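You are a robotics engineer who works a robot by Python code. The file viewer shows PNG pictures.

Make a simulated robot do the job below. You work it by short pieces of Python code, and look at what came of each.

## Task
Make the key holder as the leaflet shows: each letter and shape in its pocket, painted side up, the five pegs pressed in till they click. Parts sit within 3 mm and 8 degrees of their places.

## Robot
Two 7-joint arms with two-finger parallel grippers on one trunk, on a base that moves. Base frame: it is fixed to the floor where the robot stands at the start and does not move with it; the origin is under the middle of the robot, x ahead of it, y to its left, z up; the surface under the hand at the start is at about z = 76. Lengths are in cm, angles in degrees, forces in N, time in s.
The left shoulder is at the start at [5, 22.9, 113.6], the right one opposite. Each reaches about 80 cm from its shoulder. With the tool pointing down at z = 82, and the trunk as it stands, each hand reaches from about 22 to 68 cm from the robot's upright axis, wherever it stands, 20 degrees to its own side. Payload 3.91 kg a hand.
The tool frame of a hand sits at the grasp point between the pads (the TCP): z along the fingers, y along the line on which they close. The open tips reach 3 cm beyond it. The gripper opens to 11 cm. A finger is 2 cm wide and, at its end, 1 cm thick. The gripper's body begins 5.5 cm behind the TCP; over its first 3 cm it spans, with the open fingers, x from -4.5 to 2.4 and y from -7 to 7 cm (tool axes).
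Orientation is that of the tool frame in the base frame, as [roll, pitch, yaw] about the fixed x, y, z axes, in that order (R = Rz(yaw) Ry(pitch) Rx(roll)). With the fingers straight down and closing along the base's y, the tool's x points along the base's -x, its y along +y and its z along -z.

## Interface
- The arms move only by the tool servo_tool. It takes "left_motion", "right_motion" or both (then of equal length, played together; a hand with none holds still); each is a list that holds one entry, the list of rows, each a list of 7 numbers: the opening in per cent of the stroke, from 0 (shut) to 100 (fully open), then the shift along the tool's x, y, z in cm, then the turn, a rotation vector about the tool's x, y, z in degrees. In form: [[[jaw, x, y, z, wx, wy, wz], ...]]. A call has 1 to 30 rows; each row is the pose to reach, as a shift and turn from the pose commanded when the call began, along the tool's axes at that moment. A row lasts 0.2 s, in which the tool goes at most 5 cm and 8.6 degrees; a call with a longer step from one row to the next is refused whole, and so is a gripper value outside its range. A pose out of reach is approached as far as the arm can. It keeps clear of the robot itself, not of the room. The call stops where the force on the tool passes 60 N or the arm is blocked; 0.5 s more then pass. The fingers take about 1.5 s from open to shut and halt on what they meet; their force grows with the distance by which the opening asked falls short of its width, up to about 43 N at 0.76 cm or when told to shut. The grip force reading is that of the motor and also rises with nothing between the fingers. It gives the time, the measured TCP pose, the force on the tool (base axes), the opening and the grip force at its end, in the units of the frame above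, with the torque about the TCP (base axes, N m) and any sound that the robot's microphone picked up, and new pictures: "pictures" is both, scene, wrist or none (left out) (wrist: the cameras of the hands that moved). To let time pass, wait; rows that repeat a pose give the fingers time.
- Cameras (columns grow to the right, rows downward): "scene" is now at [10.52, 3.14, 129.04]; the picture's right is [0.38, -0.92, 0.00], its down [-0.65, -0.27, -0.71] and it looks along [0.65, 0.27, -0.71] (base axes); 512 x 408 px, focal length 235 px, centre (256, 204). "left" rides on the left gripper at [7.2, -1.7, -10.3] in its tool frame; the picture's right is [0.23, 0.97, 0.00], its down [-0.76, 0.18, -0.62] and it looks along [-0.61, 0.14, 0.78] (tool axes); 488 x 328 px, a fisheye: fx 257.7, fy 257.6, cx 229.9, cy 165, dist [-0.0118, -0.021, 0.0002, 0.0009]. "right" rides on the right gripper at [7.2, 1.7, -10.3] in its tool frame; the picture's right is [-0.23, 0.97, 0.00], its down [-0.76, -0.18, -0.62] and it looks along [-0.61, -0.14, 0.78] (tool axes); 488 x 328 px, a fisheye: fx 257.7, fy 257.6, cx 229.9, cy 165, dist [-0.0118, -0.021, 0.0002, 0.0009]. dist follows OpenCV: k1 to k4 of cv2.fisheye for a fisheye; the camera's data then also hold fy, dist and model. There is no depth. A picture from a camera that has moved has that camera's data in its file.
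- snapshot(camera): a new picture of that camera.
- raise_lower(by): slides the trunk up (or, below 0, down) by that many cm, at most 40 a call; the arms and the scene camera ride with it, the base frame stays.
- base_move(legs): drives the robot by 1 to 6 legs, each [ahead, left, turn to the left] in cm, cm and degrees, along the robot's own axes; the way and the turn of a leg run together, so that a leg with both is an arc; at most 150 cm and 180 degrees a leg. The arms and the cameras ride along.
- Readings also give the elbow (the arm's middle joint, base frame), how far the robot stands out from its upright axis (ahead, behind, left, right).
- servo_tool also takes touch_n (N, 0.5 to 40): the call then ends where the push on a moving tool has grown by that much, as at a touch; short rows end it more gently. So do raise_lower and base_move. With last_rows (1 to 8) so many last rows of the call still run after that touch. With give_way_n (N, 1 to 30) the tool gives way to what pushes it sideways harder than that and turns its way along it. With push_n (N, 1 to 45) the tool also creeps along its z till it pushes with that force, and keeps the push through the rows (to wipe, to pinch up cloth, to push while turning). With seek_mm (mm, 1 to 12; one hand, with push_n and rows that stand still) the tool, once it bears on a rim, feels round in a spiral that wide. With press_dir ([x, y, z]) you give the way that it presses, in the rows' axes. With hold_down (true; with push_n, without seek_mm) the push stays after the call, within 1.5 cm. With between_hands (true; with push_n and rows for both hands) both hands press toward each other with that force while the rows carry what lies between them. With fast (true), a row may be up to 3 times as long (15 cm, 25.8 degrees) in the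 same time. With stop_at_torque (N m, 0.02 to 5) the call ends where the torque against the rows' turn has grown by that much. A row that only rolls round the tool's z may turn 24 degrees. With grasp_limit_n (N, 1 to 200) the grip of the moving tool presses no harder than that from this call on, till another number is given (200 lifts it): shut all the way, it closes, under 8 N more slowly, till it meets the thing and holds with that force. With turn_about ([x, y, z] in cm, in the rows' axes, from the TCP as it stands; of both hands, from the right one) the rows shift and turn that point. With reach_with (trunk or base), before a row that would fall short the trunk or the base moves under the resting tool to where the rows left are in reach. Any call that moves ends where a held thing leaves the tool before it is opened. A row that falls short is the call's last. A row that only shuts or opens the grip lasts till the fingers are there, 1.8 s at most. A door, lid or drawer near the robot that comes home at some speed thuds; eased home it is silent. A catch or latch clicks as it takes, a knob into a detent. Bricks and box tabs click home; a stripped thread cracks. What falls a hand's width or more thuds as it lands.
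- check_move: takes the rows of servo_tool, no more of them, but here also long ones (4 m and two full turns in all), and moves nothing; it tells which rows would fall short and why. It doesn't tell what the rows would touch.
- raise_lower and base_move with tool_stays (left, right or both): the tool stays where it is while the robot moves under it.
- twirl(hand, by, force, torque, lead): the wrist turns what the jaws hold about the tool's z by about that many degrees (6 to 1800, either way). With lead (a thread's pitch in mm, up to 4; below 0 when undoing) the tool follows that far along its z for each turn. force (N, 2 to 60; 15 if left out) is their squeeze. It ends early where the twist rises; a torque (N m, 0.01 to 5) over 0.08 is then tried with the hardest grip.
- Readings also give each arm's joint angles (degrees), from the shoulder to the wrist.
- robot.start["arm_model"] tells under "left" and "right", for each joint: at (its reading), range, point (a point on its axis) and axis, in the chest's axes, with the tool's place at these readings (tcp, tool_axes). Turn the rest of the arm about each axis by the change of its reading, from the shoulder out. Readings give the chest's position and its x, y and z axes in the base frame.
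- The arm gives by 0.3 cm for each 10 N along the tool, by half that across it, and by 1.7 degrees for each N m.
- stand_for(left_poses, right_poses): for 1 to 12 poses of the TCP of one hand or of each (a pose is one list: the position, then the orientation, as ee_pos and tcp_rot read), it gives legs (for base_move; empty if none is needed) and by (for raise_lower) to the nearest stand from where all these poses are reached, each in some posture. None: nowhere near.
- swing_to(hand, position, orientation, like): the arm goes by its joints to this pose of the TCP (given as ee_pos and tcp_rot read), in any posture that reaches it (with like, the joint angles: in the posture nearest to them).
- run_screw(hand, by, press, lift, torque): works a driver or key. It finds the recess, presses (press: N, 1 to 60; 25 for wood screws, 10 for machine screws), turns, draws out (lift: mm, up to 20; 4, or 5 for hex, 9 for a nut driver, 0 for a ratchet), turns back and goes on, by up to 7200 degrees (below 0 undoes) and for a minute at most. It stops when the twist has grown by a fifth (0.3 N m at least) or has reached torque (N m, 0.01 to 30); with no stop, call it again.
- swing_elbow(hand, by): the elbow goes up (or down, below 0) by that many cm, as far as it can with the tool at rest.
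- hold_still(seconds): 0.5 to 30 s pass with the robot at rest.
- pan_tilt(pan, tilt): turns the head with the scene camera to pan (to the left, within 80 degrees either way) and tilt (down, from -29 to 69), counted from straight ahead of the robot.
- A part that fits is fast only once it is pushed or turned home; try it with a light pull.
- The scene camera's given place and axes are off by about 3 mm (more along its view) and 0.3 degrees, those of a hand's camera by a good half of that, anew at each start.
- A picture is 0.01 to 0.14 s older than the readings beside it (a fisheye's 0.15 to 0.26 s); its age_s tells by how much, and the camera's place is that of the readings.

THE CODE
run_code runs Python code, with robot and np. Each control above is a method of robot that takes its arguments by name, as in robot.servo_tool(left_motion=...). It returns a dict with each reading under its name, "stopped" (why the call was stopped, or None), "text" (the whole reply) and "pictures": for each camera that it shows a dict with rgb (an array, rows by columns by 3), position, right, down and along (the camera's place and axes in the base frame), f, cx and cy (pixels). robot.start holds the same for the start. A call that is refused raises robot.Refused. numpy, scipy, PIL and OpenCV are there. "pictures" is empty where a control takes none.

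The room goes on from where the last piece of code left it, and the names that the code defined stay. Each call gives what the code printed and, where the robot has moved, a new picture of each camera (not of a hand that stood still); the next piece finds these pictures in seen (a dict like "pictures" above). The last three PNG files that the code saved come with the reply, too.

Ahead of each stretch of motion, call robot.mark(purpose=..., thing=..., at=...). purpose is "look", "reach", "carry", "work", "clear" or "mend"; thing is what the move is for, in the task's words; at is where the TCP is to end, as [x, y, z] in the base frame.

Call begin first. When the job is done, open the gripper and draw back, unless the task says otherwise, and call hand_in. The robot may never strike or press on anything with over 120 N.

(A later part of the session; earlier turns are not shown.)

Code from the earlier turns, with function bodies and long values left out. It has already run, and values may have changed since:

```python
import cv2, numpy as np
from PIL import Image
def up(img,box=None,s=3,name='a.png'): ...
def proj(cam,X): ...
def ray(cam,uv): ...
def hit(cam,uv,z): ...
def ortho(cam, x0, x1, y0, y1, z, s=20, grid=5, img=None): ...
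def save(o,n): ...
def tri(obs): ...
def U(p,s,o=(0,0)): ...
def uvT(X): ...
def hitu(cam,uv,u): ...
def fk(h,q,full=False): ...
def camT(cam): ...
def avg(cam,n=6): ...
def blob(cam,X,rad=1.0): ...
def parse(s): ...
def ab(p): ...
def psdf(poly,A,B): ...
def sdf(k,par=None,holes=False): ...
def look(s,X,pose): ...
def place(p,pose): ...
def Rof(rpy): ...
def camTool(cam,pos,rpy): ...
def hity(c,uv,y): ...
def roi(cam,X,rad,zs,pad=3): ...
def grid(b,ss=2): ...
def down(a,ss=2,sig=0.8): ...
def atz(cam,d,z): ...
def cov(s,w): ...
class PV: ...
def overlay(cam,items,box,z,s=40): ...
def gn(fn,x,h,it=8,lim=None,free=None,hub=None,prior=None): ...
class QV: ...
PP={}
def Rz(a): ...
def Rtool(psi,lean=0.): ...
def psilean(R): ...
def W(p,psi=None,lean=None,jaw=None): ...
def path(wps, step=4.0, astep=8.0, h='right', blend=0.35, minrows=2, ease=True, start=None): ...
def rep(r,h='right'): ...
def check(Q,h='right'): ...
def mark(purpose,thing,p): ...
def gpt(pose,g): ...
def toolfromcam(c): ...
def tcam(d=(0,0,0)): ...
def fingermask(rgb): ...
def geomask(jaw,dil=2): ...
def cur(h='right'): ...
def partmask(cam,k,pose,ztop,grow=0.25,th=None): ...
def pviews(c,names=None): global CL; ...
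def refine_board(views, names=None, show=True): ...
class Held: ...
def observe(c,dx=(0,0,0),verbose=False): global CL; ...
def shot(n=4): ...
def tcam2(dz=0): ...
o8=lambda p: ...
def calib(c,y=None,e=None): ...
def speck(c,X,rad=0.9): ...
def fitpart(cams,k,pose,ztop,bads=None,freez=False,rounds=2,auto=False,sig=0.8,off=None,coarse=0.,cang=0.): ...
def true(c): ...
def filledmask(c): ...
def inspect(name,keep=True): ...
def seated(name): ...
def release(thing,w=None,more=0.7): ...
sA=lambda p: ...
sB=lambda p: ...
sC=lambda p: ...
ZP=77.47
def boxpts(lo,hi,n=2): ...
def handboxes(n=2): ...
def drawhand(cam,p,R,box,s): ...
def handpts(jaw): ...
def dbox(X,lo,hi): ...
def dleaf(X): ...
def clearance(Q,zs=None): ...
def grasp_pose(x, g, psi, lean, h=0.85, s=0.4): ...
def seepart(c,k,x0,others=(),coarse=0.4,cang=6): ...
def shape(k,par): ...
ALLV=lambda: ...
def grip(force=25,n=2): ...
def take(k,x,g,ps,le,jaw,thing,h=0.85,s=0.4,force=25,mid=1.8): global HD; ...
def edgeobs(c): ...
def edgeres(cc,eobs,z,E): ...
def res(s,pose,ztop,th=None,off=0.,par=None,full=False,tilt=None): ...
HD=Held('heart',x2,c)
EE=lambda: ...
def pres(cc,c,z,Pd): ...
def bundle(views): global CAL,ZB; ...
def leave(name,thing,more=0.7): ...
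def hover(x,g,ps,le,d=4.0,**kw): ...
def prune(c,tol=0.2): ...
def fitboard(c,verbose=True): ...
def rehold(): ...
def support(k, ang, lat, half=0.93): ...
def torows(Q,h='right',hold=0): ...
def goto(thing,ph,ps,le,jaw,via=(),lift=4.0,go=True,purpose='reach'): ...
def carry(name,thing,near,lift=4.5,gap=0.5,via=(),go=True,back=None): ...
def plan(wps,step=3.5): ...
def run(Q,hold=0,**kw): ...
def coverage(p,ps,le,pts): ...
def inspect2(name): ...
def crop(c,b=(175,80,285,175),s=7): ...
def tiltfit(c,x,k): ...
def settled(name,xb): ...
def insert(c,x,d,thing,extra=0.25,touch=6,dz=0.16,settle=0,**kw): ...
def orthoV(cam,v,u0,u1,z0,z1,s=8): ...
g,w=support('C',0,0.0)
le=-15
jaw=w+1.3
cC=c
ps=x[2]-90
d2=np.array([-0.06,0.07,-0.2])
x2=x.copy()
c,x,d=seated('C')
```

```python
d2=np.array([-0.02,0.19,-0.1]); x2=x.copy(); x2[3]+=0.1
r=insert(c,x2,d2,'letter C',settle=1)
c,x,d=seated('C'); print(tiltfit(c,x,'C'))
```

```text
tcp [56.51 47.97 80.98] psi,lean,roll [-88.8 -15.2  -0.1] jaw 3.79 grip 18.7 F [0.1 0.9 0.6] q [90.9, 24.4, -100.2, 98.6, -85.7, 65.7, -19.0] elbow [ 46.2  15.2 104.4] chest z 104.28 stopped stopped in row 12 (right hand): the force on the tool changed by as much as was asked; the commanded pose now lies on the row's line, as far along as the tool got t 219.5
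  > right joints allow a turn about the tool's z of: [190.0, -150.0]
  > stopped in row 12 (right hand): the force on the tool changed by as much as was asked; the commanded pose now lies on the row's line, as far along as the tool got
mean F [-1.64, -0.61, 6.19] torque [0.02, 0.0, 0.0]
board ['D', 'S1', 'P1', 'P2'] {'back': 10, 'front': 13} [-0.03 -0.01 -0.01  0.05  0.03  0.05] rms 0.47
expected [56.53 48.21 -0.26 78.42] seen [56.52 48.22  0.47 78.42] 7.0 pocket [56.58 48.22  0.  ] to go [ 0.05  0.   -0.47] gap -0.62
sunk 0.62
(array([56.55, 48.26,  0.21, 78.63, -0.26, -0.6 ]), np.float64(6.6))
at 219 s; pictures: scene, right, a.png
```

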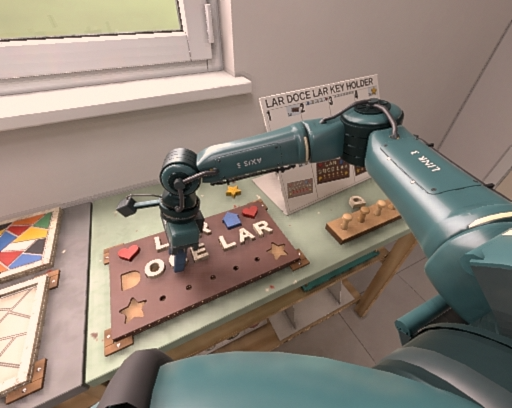

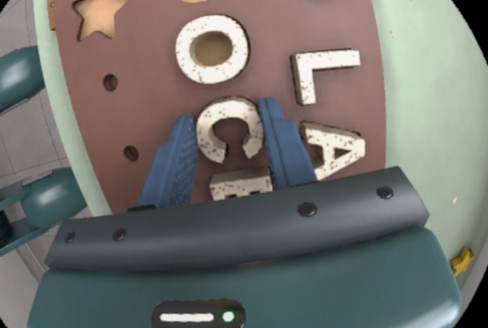

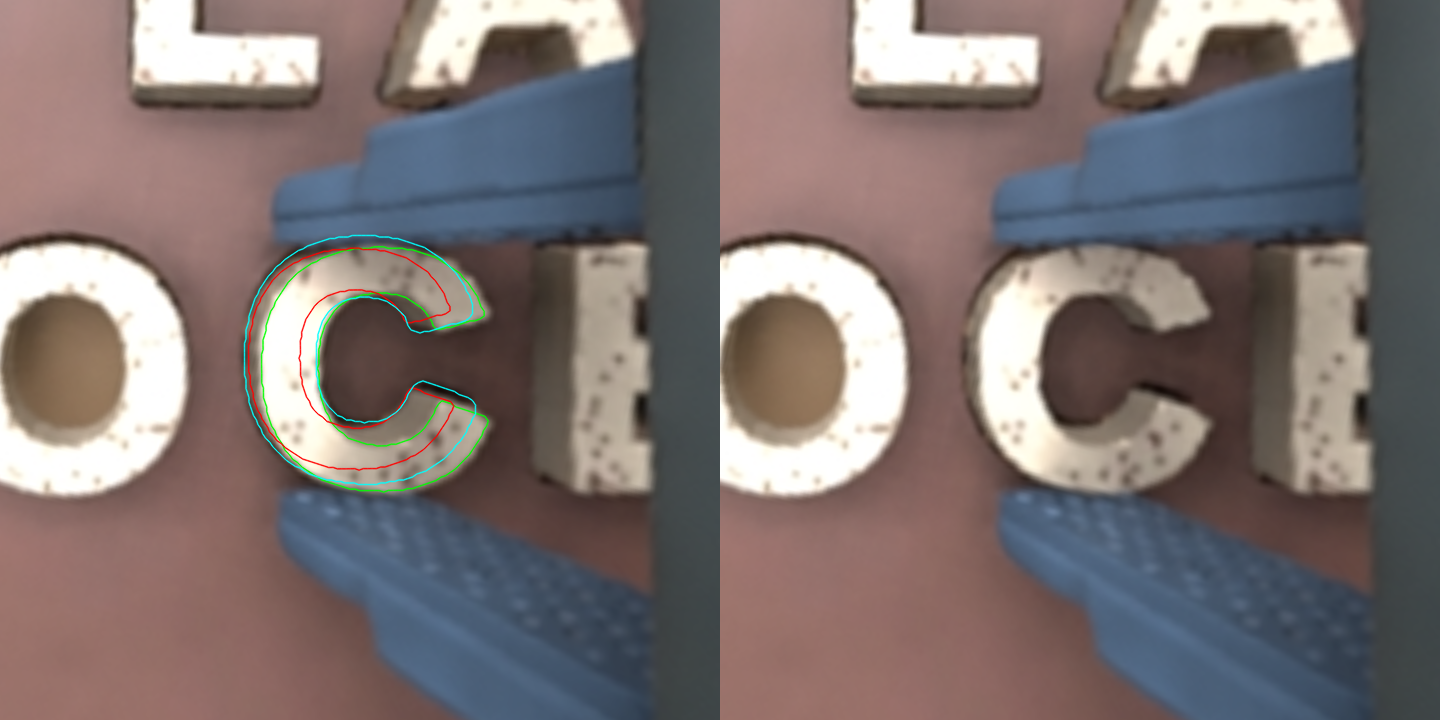

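```python
leave('C','letter C',more=0.7)
cs=settled('C',x)
xD=seepart(cC,'D',PP['D']); PP['D']=xD
x=xD; g,w=support('D',0,0.0); jaw=w+1.3
for lat in (-0.6,-0.3,0,0.3,0.6):
    print(lat,support('D',0,lat,half=0.1))
ps=x[2]-90
for le in (0,-8,-15):
    Qg=np.array([np.r_[grasp_pose(x,g,ps,le),ps,le,jaw],np.r_[hover(x,g,ps,le),ps,le,jaw]]); clearance(Qg)
```

```text
tcp [56.5  47.98 80.97] psi,lean,roll [-88.8 -15.2  -0.1] jaw 4.47 grip 0.0 F [-0.5  0.8  0.2] q [90.9, 24.4, -100.2, 98.6, -85.8, 65.7, -19.0] elbow [ 46.2  15.2 104.4] chest z 104.29 stopped None t 221.3
  > right joints allow a turn about the tool's z of: [190.0, -150.0]
after release C [-0.02  0.05  0.21  1.11] 7.1
part [55.44 -1.23 76.65 77.47] 6.5
-0.6 (array([-0.0125, -0.6   ]), np.float64(3.5250000000000004))
-0.3 (array([ 0. , -0.3]), np.float64(3.6500000000000004))
0 (array([0., 0.]), np.float64(3.7))
0.3 (array([0. , 0.3]), np.float64(3.7))
0.6 (array([0. , 0.6]), np.float64(3.7))
least room: wall,sill,leaflet(hand),leaflet(arm),pegs,reach [29.2 28.6  3.7 12.1  3.1 13.8]
least room: wall,sill,leaflet(hand),leaflet(arm),pegs,reach [26.9 27.1  3.   9.6  3.6 10.7]
least room: wall,sill,leaflet(hand),leaflet(arm),pegs,reach [24.1 26.3  2.3  7.6  3.2  8.3]
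at 221 s; pictures: scene, right, a.png
```

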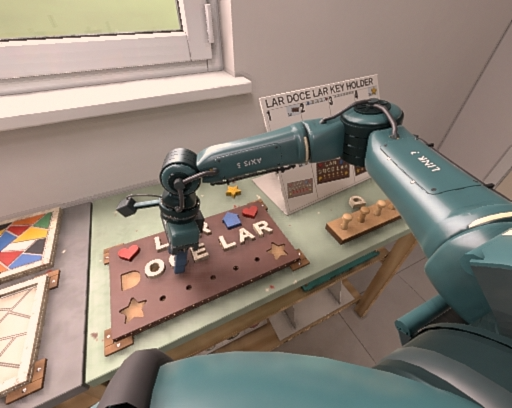

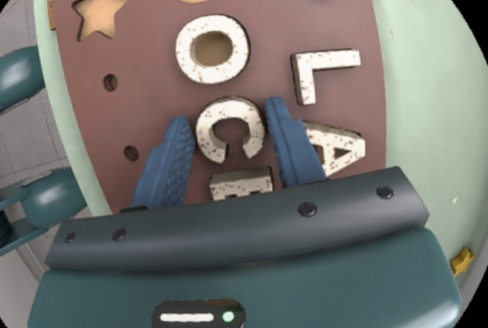

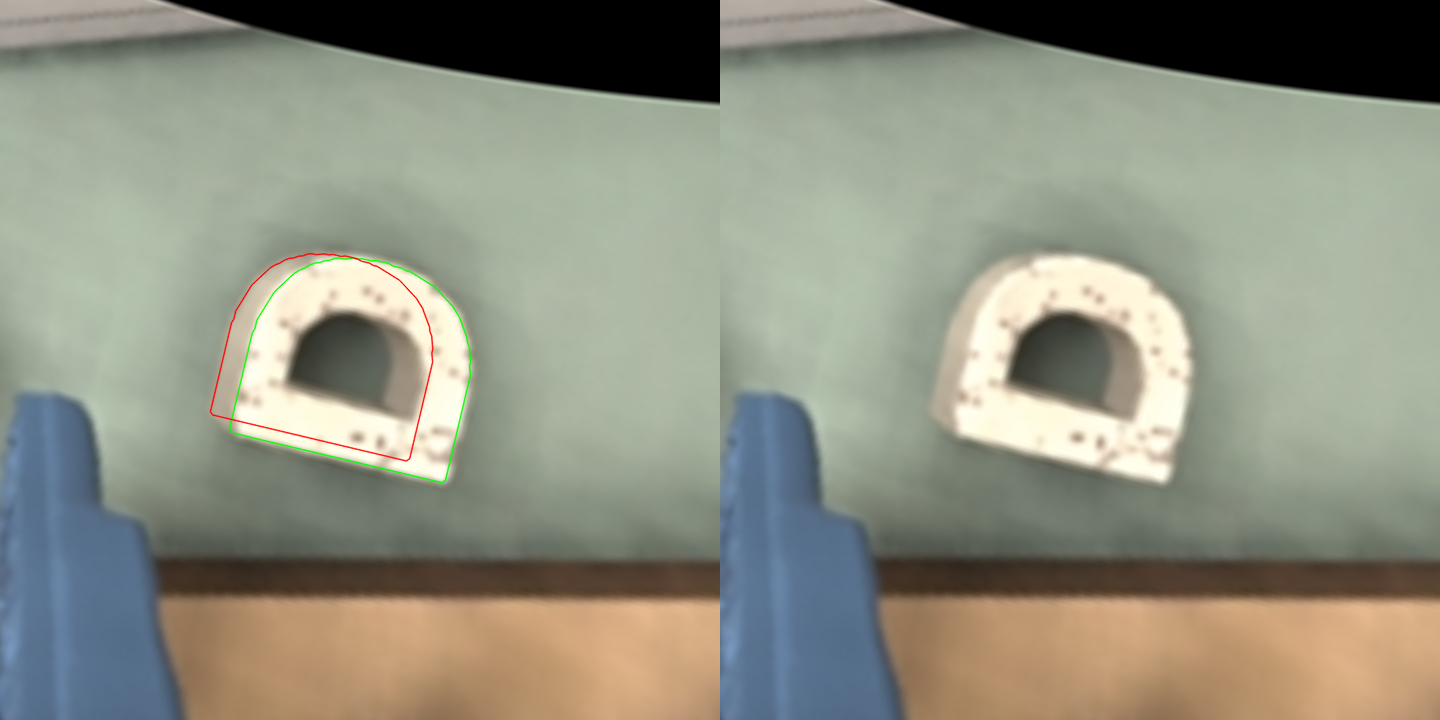

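```python
le=-12; g,w=support('D',0,0.5); jaw=w+1.3; ps=x[2]-90
ph=hover(x,g,ps,le); print(ph,ps)
ok=goto('letter D',ph,ps,le,jaw,via=[W((55.5,36,86),-55,le,jaw),W((55,18,86),ps,le),W((55.5,4,85.5))])
if ok:
    c=shot(); cD=c; x=seepart(c,'D',PP['D']); up(c['rgb'],s=2,name='b.png')
```

```text
[56.3908484  -1.45664676 83.66039108] -13.350479133064454
least room: wall,sill,leaflet(hand),leaflet(arm),pegs,reach [25.5 22.2  4.1  9.9  2.9  9.5]
check: every row is in reach
18 {}
tcp [56.45 -1.45 83.57] psi,lean,roll [-13.2 -11.9   0.2] jaw 4.93 grip 0.1 F [0.5 0.1 1. ] q [91.1, 68.8, -95.9, 72.3, -84.9, 96.9, -163.9] elbow [ 30.   -2.1 104.5] chest z 104.51 stopped None t 225.6
  > right joints allow a turn about the tool's z of: [330.0, 0.0]
part [55.38 -1.19 76.3  77.47] 6.6
at 226 s; pictures: scene, right, a.png, b.png
```

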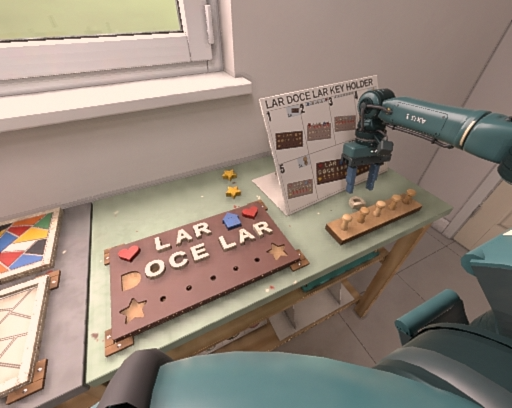

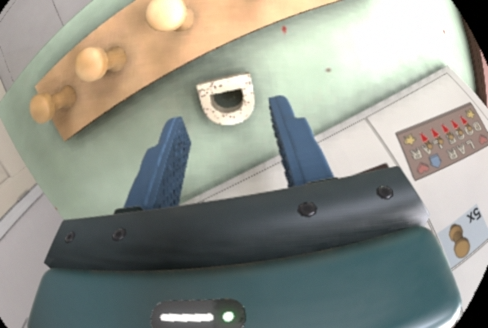

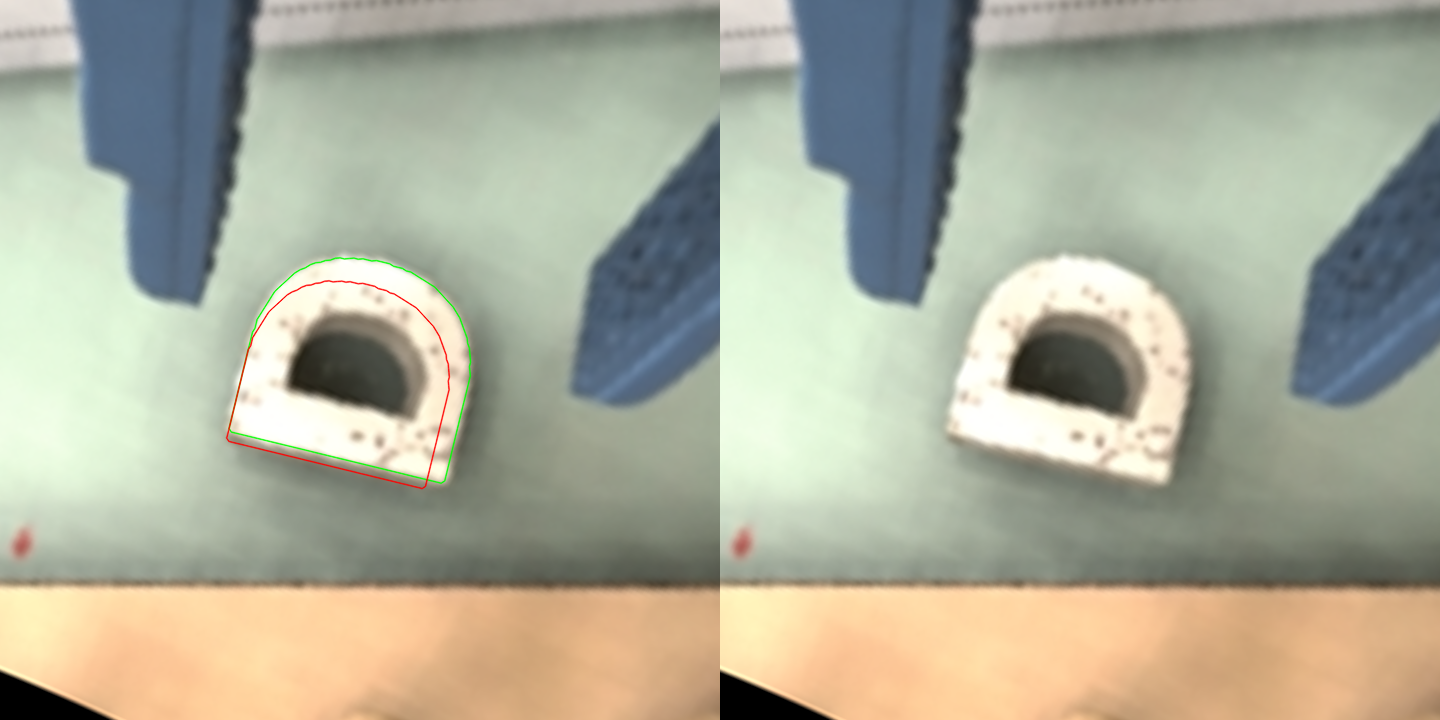

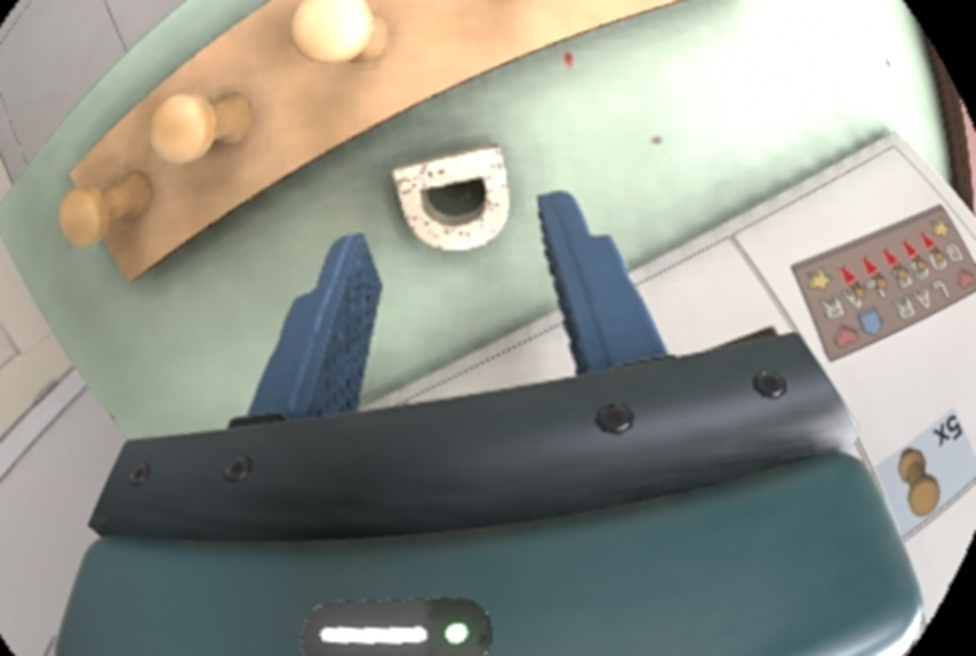

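```python
PP['D']=x; ps=x[2]-90
c=take('D',x,g,ps,le,jaw,'letter D',force=21); cD2=c
carry('D','letter D',-90,lift=5.5,back=(-0.3,0.3),via=[W((55,18,86),-18,le),W((56,44,85),-75,le)],go=False)
```

```text
least room: wall,sill,leaflet(hand),leaflet(arm),pegs,reach [25.7 27.   2.8  8.7  3.1  9.6]
tcp [55.46 -1.4  79.81] psi,lean,roll [-13.7 -11.8  -0.3] jaw 4.93 grip 0.1 F [ 0.5 -0.7 -1.2] q [86.5, 70.0, -96.7, 74.0, -84.6, 91.3, -163.2] elbow [ 29.5  -2.3 103.9] chest z 104.51 stopped None t 227.6
  > right joints allow a turn about the tool's z of: [330.0, -10.0]
tcp [55.46 -1.38 79.8 ] psi,lean,roll [-13.7 -11.8  -0.3] jaw 3.71 grip 19.7 F [ 0.4 -0.6 -1. ] q [86.5, 70.0, -96.6, 74.0, -84.6, 91.3, -163.2] elbow [ 29.5  -2.3 103.9] chest z 104.51 stopped None t 228.8
  > right joints allow a turn about the tool's z of: [330.0, -10.0]
part [55.28 -1.23 76.33 77.47] 5.7
moved [-0.1  -0.05  0.03  0.  ] in hand [-0.27  0.09  2.32]
target [56.48 57.78 81.87] -90.1 -11.8
least room: wall,sill,leaflet(hand),leaflet(arm),pegs,reach [26.  22.3  3.9  9.8  2.7 10.3]
check: every row is in reach
20 {}
at 229 s; pictures: scene, right, a.png
```

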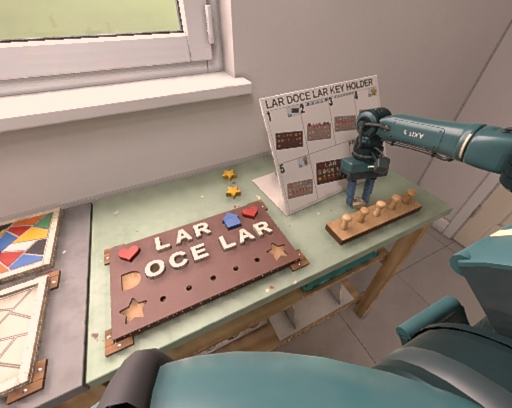

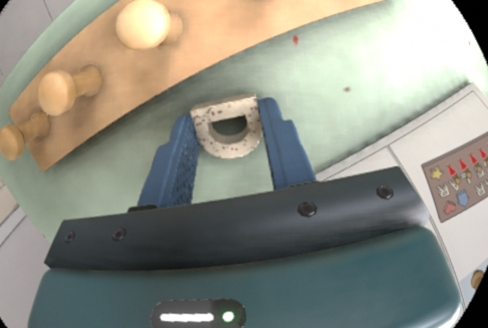

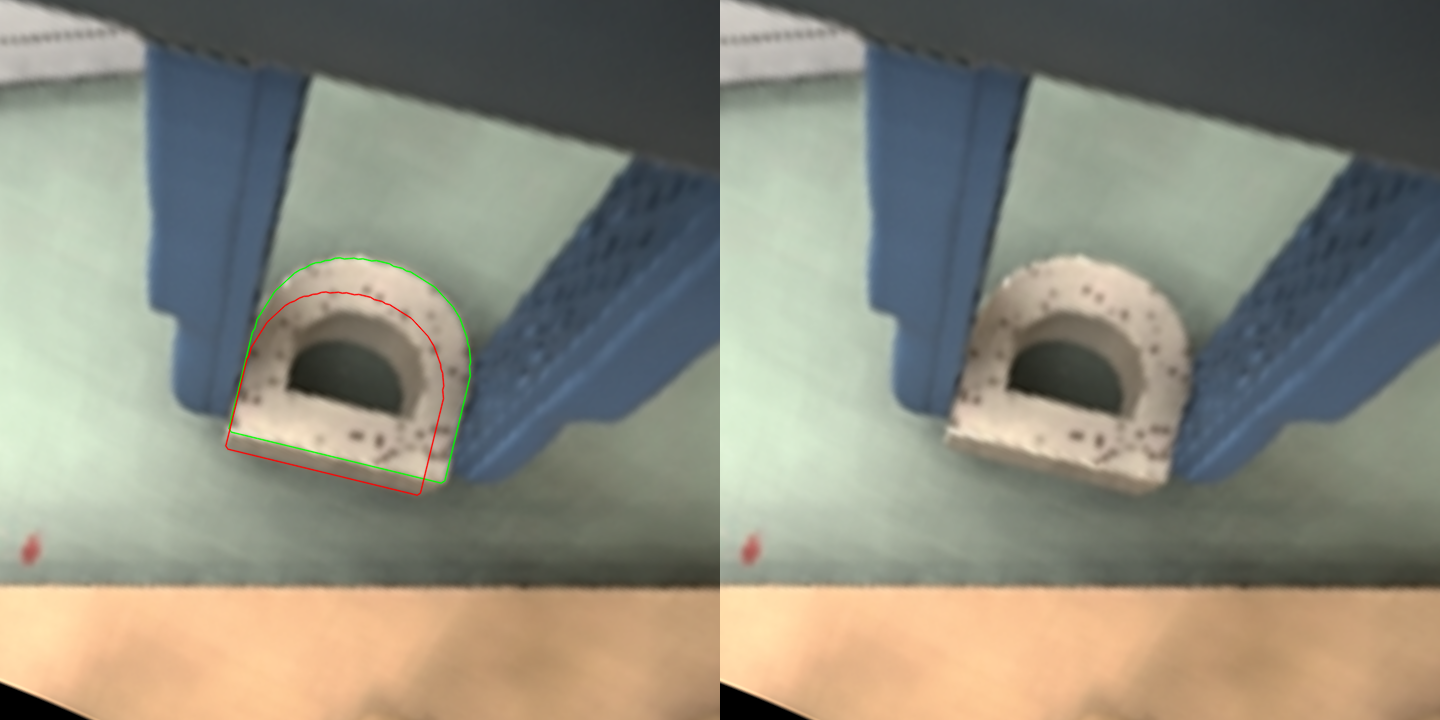

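```python
carry('D','letter D',-90,lift=5.5,back=(-0.3,0.3),via=[W((55,18,86),-18,le),W((56,44,85),-75,le)],gap=0.6)
c,x,d=inspect2('D')
```

```text
target [56.48 57.78 81.97] -90.1 -11.8
least room: wall,sill,leaflet(hand),leaflet(arm),pegs,reach [26.  22.3  3.9  9.8  2.7 10.3]
check: every row is in reach
20 {}
tcp [56.42 57.93 81.86] psi,lean,roll [-90.  -11.6   0.3] jaw 3.71 grip 20.3 F [-0.3  0.6  1.2] q [92.2, 4.8, -99.8, 83.7, -83.8, 69.4, -12.8] elbow [ 48.2  25.3 105.3] chest z 104.4 stopped None t 233.5
  > right joints allow a turn about the tool's z of: [220.0, -160.0]
board ['S1'] {'back': 4, 'front': 4} [ 0.07  0.07 -0.06  0.01 -0.01 -0.01] rms 0.18
expected [56.58 58.2   0.08 79.48] seen [56.57 58.19  0.2  79.48] 6.6 pocket [56.58 57.98  0.  ] to go [ 0.   -0.21 -0.2 ] gap 0.43
free z [56.56 58.17  0.17 79.4 ]
at 234 s; pictures: scene, right, a.png
```

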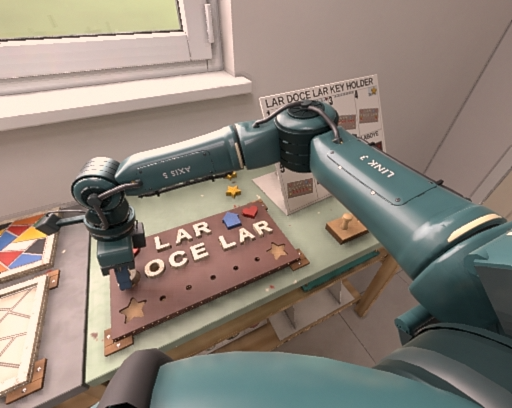

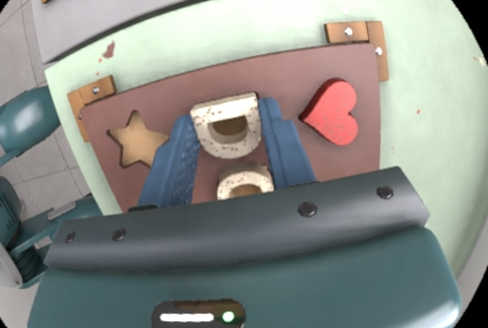

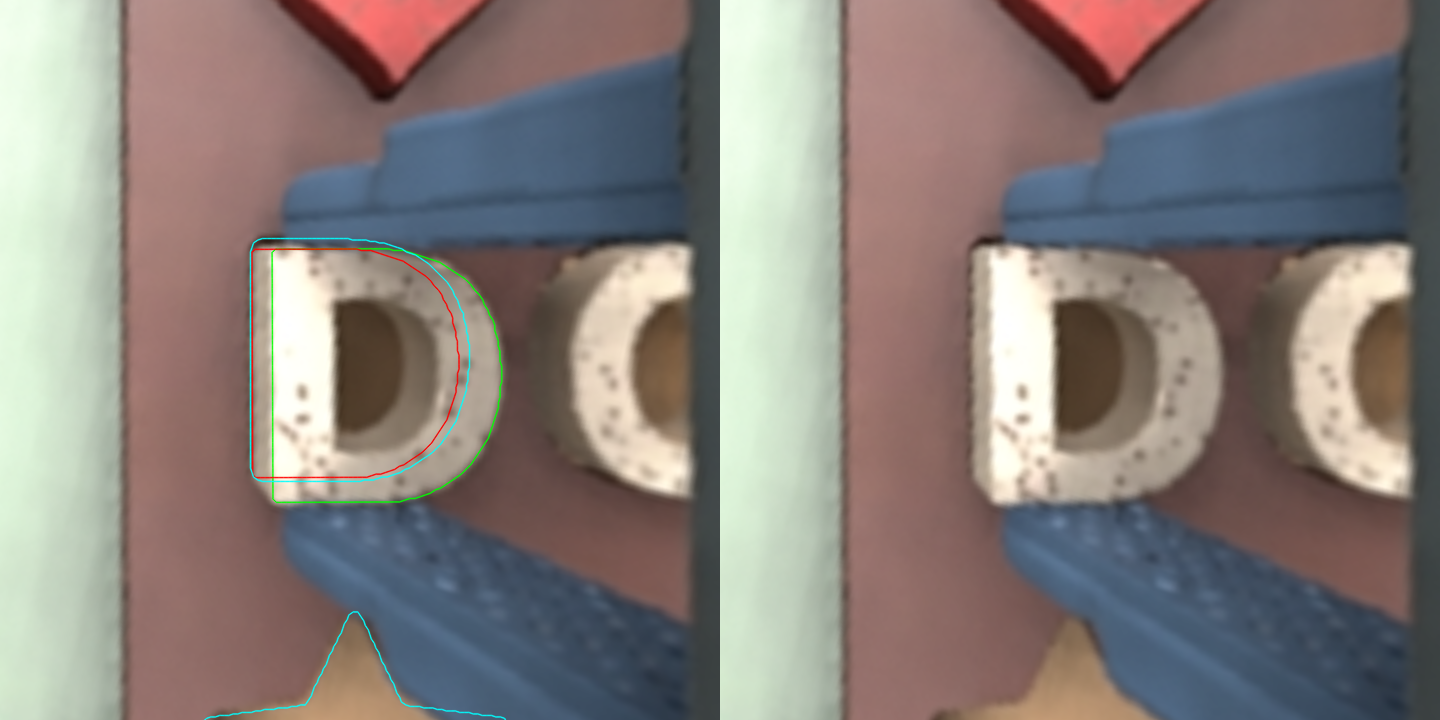

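```python
d2=np.array([0.0,-0.17,-0.15])
r=insert(c,x,d2,'letter D',settle=1)
c,x,d=seated('D'); print(tiltfit(c,x,'D'))
```

```text
tcp [56.62 57.78 81.09] psi,lean,roll [-90.5 -11.9   0.1] jaw 3.71 grip 20.1 F [-0.9 -0.1  0.3] q [91.5, 5.1, -100.4, 83.9, -84.8, 68.4, -12.4] elbow [ 48.6  25.2 104.7] chest z 104.39 stopped stopped in row 12 (right hand): the force on the tool changed by as much as was asked; the commanded pose now lies on the row's line, as far along as the tool got t 236.4
  > right joints allow a turn about the tool's z of: [220.0, -160.0]
  > stopped in row 12 (right hand): the force on the tool changed by as much as was asked; the commanded pose now lies on the row's line, as far along as the tool got
mean F [-0.73, -0.82, 5.76] torque [-0.02, 0.01, 0.03]
board ['S1'] {'back': 4, 'front': 4} [-0.01  0.03 -0.07  0.01  0.01 -0.01] rms 0.22
expected [56.7  58.02 -0.49 78.69] seen [56.69 58.02 -0.45 78.69] 6.1 pocket [56.58 57.98  0.  ] to go [-0.12 -0.04  0.45] gap -0.35
sunk 0.35
(array([56.68, 58.  , -0.35, 78.62, -0.04, -0.44]), np.float64(6.03))
at 236 s; pictures: scene, right, a.png
```

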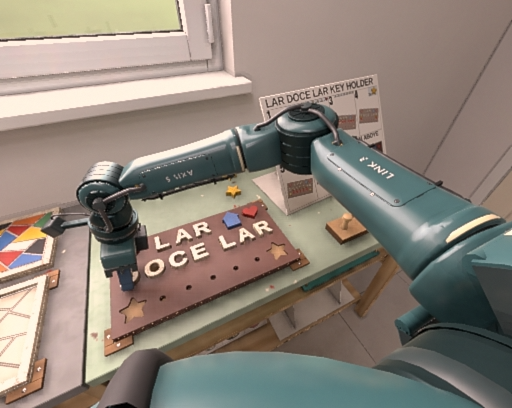

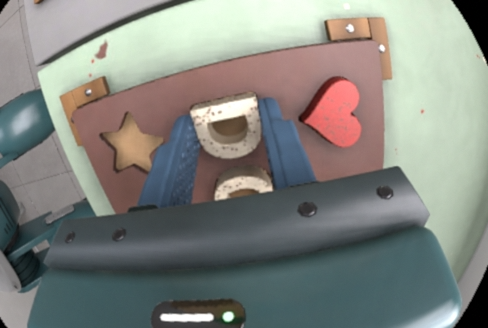

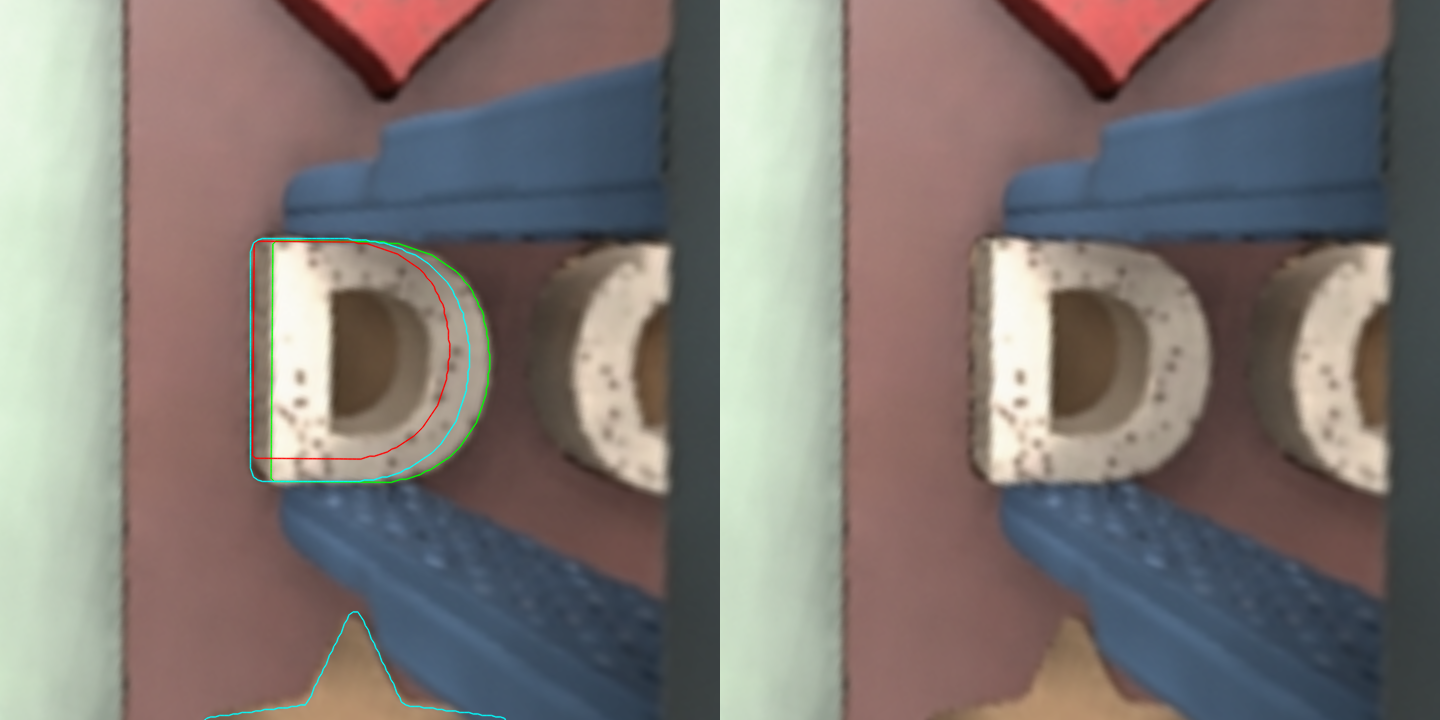

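```python
leave('D','letter D',more=0.7)
cs=settled('D',x)
x=PP['Sa'].copy(); x[0]=74.45; x[2]=90.; x[3]=ZP
le=-15; ps=-180
ang=ps+90-x[2]; g,w=support('star',ang,0,half=1.01); jaw=w+1.4; print(ang,g,w)
ph=hover(x,g,ps,le,s=0.79); print(ph)
Qg=np.array([np.r_[grasp_pose(x,g,ps,le,s=0.79),ps,le,jaw]]); clearance(Qg)
goto('star',ph,ps,le,jaw,via=[W((66,40,86),-150,le,jaw)],go=False)
```

```text
tcp [56.61 57.79 81.08] psi,lean,roll [-90.5 -11.9   0.1] jaw 4.44 grip 0.0 F [ 1.3 -0.3  0.1] q [91.5, 5.1, -100.4, 83.9, -84.8, 68.4, -12.4] elbow [ 48.6  25.2 104.7] chest z 104.39 stopped None t 237.2
  > right joints allow a turn about the tool's z of: [220.0, -160.0]
after release D [ 0.1   0.02 -0.36  1.1 ] 6.6
-180.0 [0.375 0.   ] 4.300000000000001
[72.7465777  29.02336435 83.6221825 ]
least room: wall,sill,leaflet(hand),leaflet(arm),pegs,reach [ 9.8  8.3  3.5  5.3 21.3  9.3]
least room: wall,sill,leaflet(hand),leaflet(arm),pegs,reach [10.8  6.9  3.2  6.4 21.3 10.7]
check: every row is in reach
14 {}
at 237 s; pictures: scene, right
```

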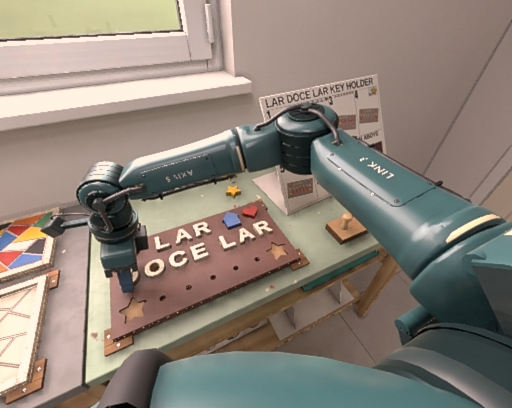

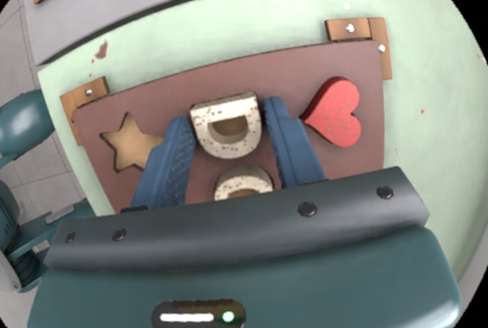

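```python
ok=goto('star',ph,ps,le,jaw,via=[W((66,40,86),-150,le,jaw)])
if ok:
    c=shot(); cSa=c
    xb=seepart(c,'star',PP['Sb'],coarse=0.6,cang=9); Image.open('a.png').save('c.png')
    x=seepart(c,'star',x,coarse=0.6,cang=9); up(c['rgb'],s=2,name='b.png')
```

```text
least room: wall,sill,leaflet(hand),leaflet(arm),pegs,reach [10.8  6.9  3.2  6.4 21.3 10.7]
check: every row is in reach
14 {}
tcp [72.95 28.94 83.65] psi,lean,roll [-179.6  -14.9    0.1] jaw 5.69 grip 0.1 F [ 0.2 -0.7 -0.3] q [96.0, 32.9, -104.9, 75.5, -92.3, 68.8, 43.2] elbow [ 44.2  10.9 106.7] chest z 104.55 stopped None t 240.6
  > right joints allow a turn about the tool's z of: [130.0, -210.0]
Traceback (most recent call last):
  File "code35", line 9, in seepart
    x,e=fitpart([c],k,x0[:3],ZP,[geomask(c['jaw'],1)],coarse=coarse,cang=cang); print('part',x.round(2),round(e,1))
        ~~~~~~~^^^^^^^^^^^^^^^^^^^^^^^^^^^^^^^^^^^^^^^^^^^^^^^^^^^^^^^^^^^^^^^
  File "code28", line 14, in fitpart
    x,r=gn(lambda x:np.concatenate([v.res(x[:3],x[3],off=off) for v in vs]),x,[.025,.025,.8,.03],free=[0,1,2]+([3] if freez else []))
        ~~^^^^^^^^^^^^^^^^^^^^^^^^^^^^^^^^^^^^^^^^^^^^^^^^^^^^^^^^^^^^^^^^^^^^^^^^^^^^^^^^^^^^^^^^^^^^^^^^^^^^^^^^^^^^^^^^^^^^^^^^^^^
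  File "code13", line 12, in gn
    r0=fn(x)
  File "code28", line 14, in <lambda>
    x,r=gn(lambda x:np.concatenate([v.res(x[:3],x[3],off=off) for v in vs]),x,[.025,.025,.8,.03],free=[0,1,2]+([3] if freez else []))
                    ~~~~~~~~~~~~~~^^^^^^^^^^^^^^^^^^^^^^^^^^^^^^^^^^^^^^^^^
ValueError: need at least one array to concatenate
at 241 s; pictures: scene, right
```

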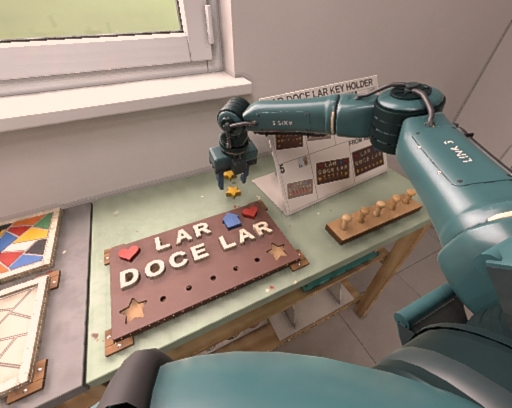

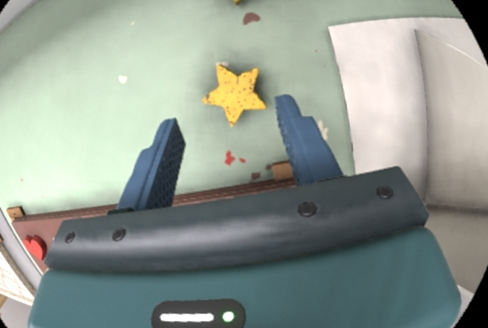

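```python
x=seepart(c,'star',x,coarse=0.6,cang=9); up(c['rgb'],s=2,name='b.png'); print(tiltfit(c,x,'star'))
```

```text
part [74.81 28.36 90.08 77.47] 7.1
(array([74.7 , 28.41, 90.06, 77.01, -0.07, -2.53]), np.float64(6.97))
at 241 s; pictures: a.png, b.png
```

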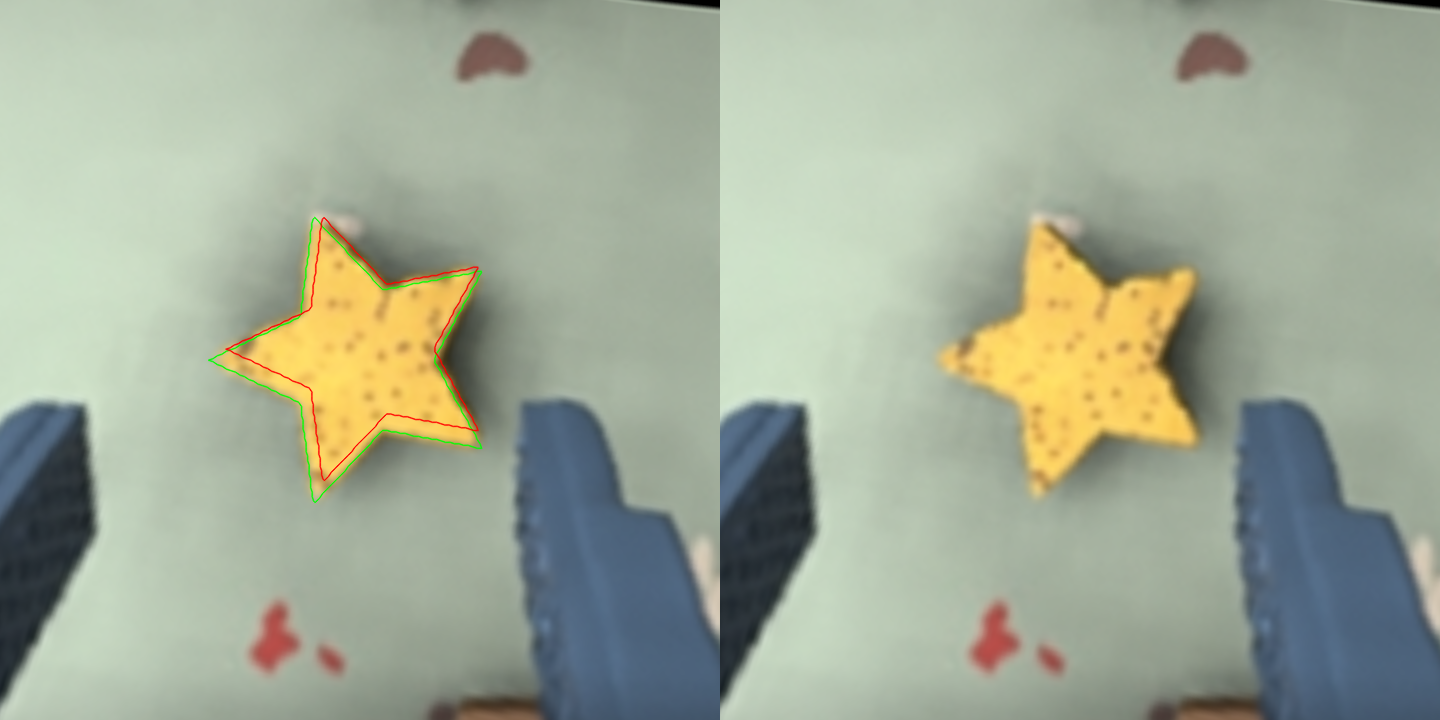

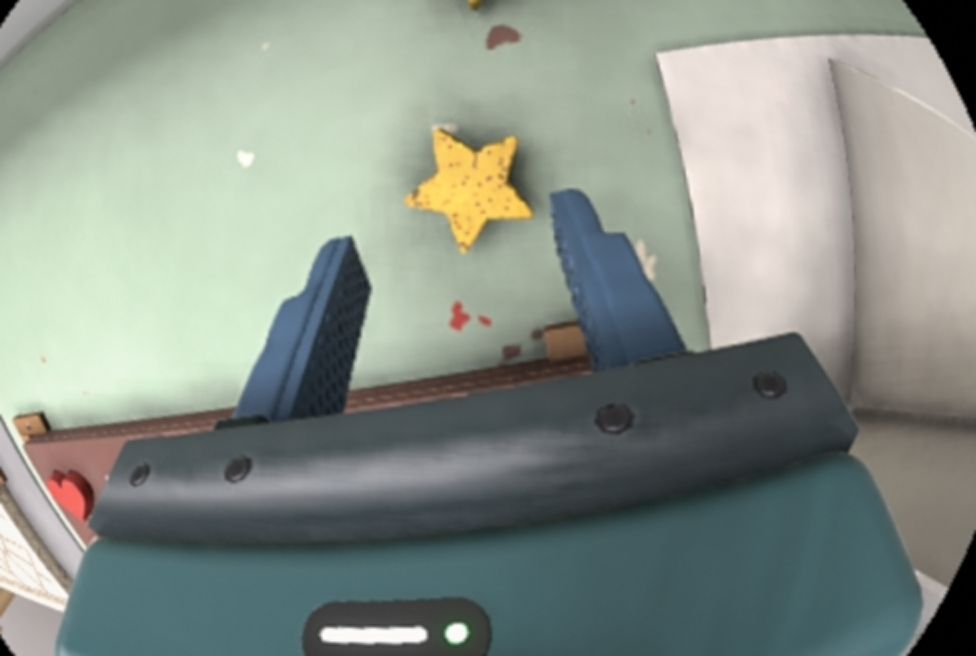

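```python
PP['Sa']=x; ps=x[2]-270
g=np.array([0.35,0.])
c=take('star',x,g,ps,le,jaw,'star',s=0.79,force=21); cSa2=c
print(tiltfit(c,HD.x,'star'))
```

```text
least room: wall,sill,leaflet(hand),leaflet(arm),pegs,reach [ 9.4  6.8  3.   4.9 21.4  9. ]
tcp [74.07 28.74 79.8 ] psi,lean,roll [179.9 -14.7  -0.3] jaw 5.69 grip 0.0 F [ 0.2 -0.2 -0.6] q [91.7, 30.3, -105.7, 70.2, -93.8, 65.5, 41.8] elbow [ 45.1  12.4 104.7] chest z 104.55 stopped None t 242.7
  > right joints allow a turn about the tool's z of: [130.0, -210.0]
tcp [74.13 28.76 79.77] psi,lean,roll [179.7 -14.9   0.2] jaw 4.16 grip 21.7 F [-0.5 -0.7 -0.3] q [91.6, 30.6, -105.5, 70.4, -93.8, 65.0, 41.9] elbow [ 44.8  12.  104.6] chest z 104.55 stopped None t 244.1
  > right joints allow a turn about the tool's z of: [130.0, -210.0]
part [74.84 28.44 89.05 77.47] 6.6
moved [ 0.04  0.08 -1.04  0.  ] in hand [0.1  0.33 2.4 ]
(array([74.82, 28.45, 88.99, 77.38,  0.54,  0.24]), np.float64(6.57))
at 244 s; pictures: scene, right, a.png
```

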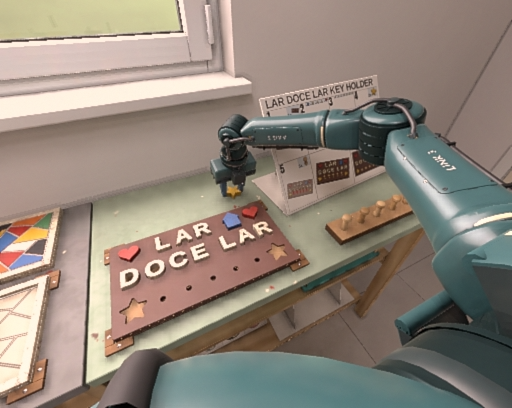

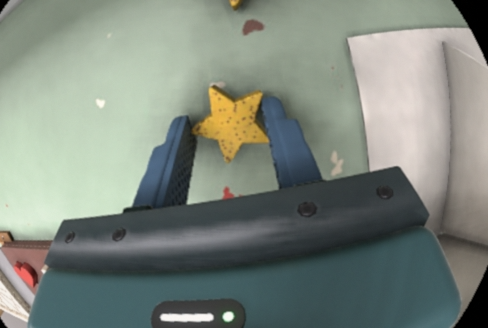

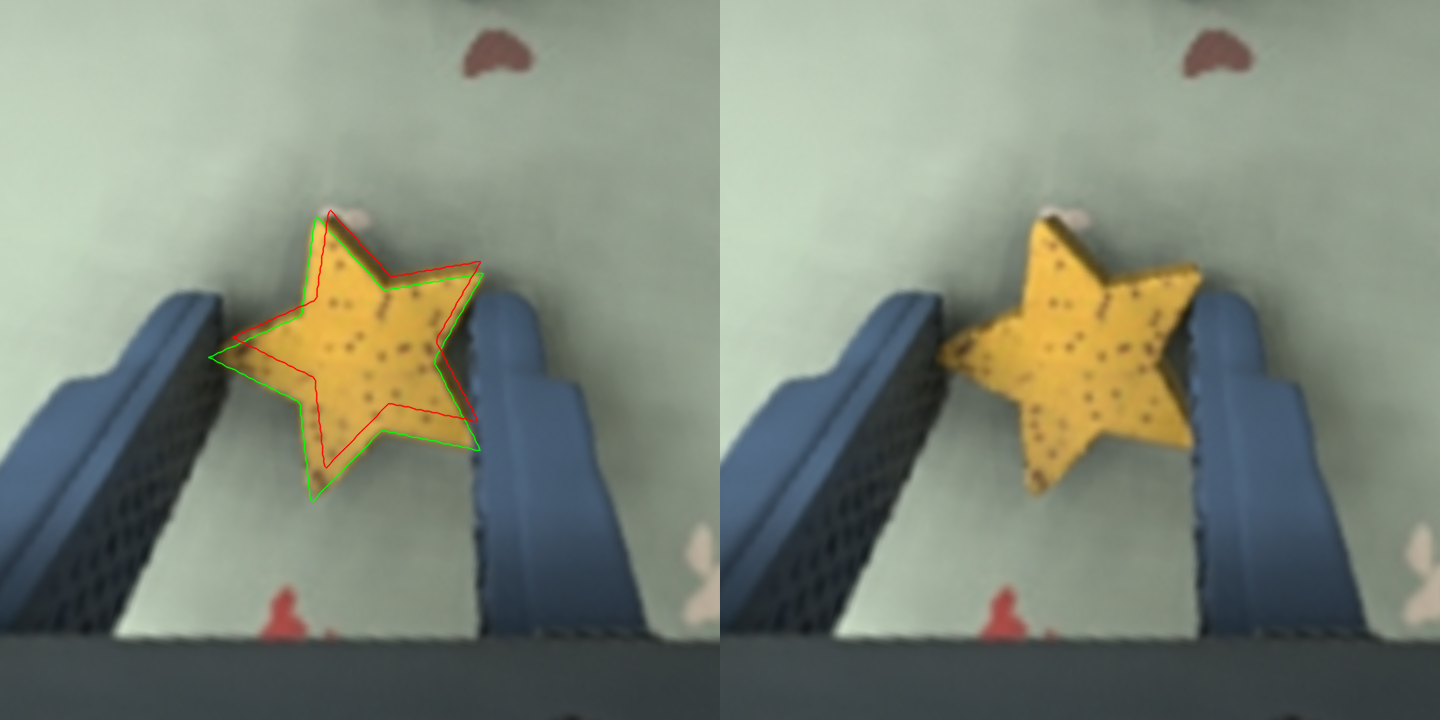

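```python
x2=HD.x-[0,0,144,0]; HD=Held('star',x2,c); HD.ref=c; HD.x=x2
ok=carry('S1','star',-126,lift=5.0,via=[W((60,45,85.3),-150,le)],gap=0.6)
if ok: c,x,d=inspect2('S1'); print(tiltfit(c,x,'star'))
```

```text
target [49.05 57.68 81.94] -125.3 -14.9
least room: wall,sill,leaflet(hand),leaflet(arm),pegs,reach [ 9.8  7.1  3.1  5.3 21.4  9.6]
check: every row is in reach
14 {}
tcp [48.98 57.87 81.68] psi,lean,roll [-125.3  -14.5   -0.3] jaw 4.14 grip 20.6 F [-0.   0.7  0.1] q [96.8, 5.9, -104.1, 106.1, -98.3, 65.3, 47.5] elbow [ 48.5  24.9 107.5] chest z 104.48 stopped None t 247.6
  > right joints allow a turn about the tool's z of: [150.0, -220.0]
board ['S1'] {'back': 6, 'left': 4} [-0.27  0.01  0.05  0.    0.02 -0.01] rms 0.39
expected [49.39 58.26  0.   79.43] seen [49.4  58.25 -0.15 79.43] 7.8 pocket [49.73 58.07  0.  ] to go [ 0.32 -0.18  0.15] gap 0.39
free z [49.42 58.26 -0.16 79.5 ]
(array([49.4 , 58.25, -0.01, 79.46, -0.42, -1.93]), np.float64(7.73))
at 248 s; pictures: scene, right, a.png
```

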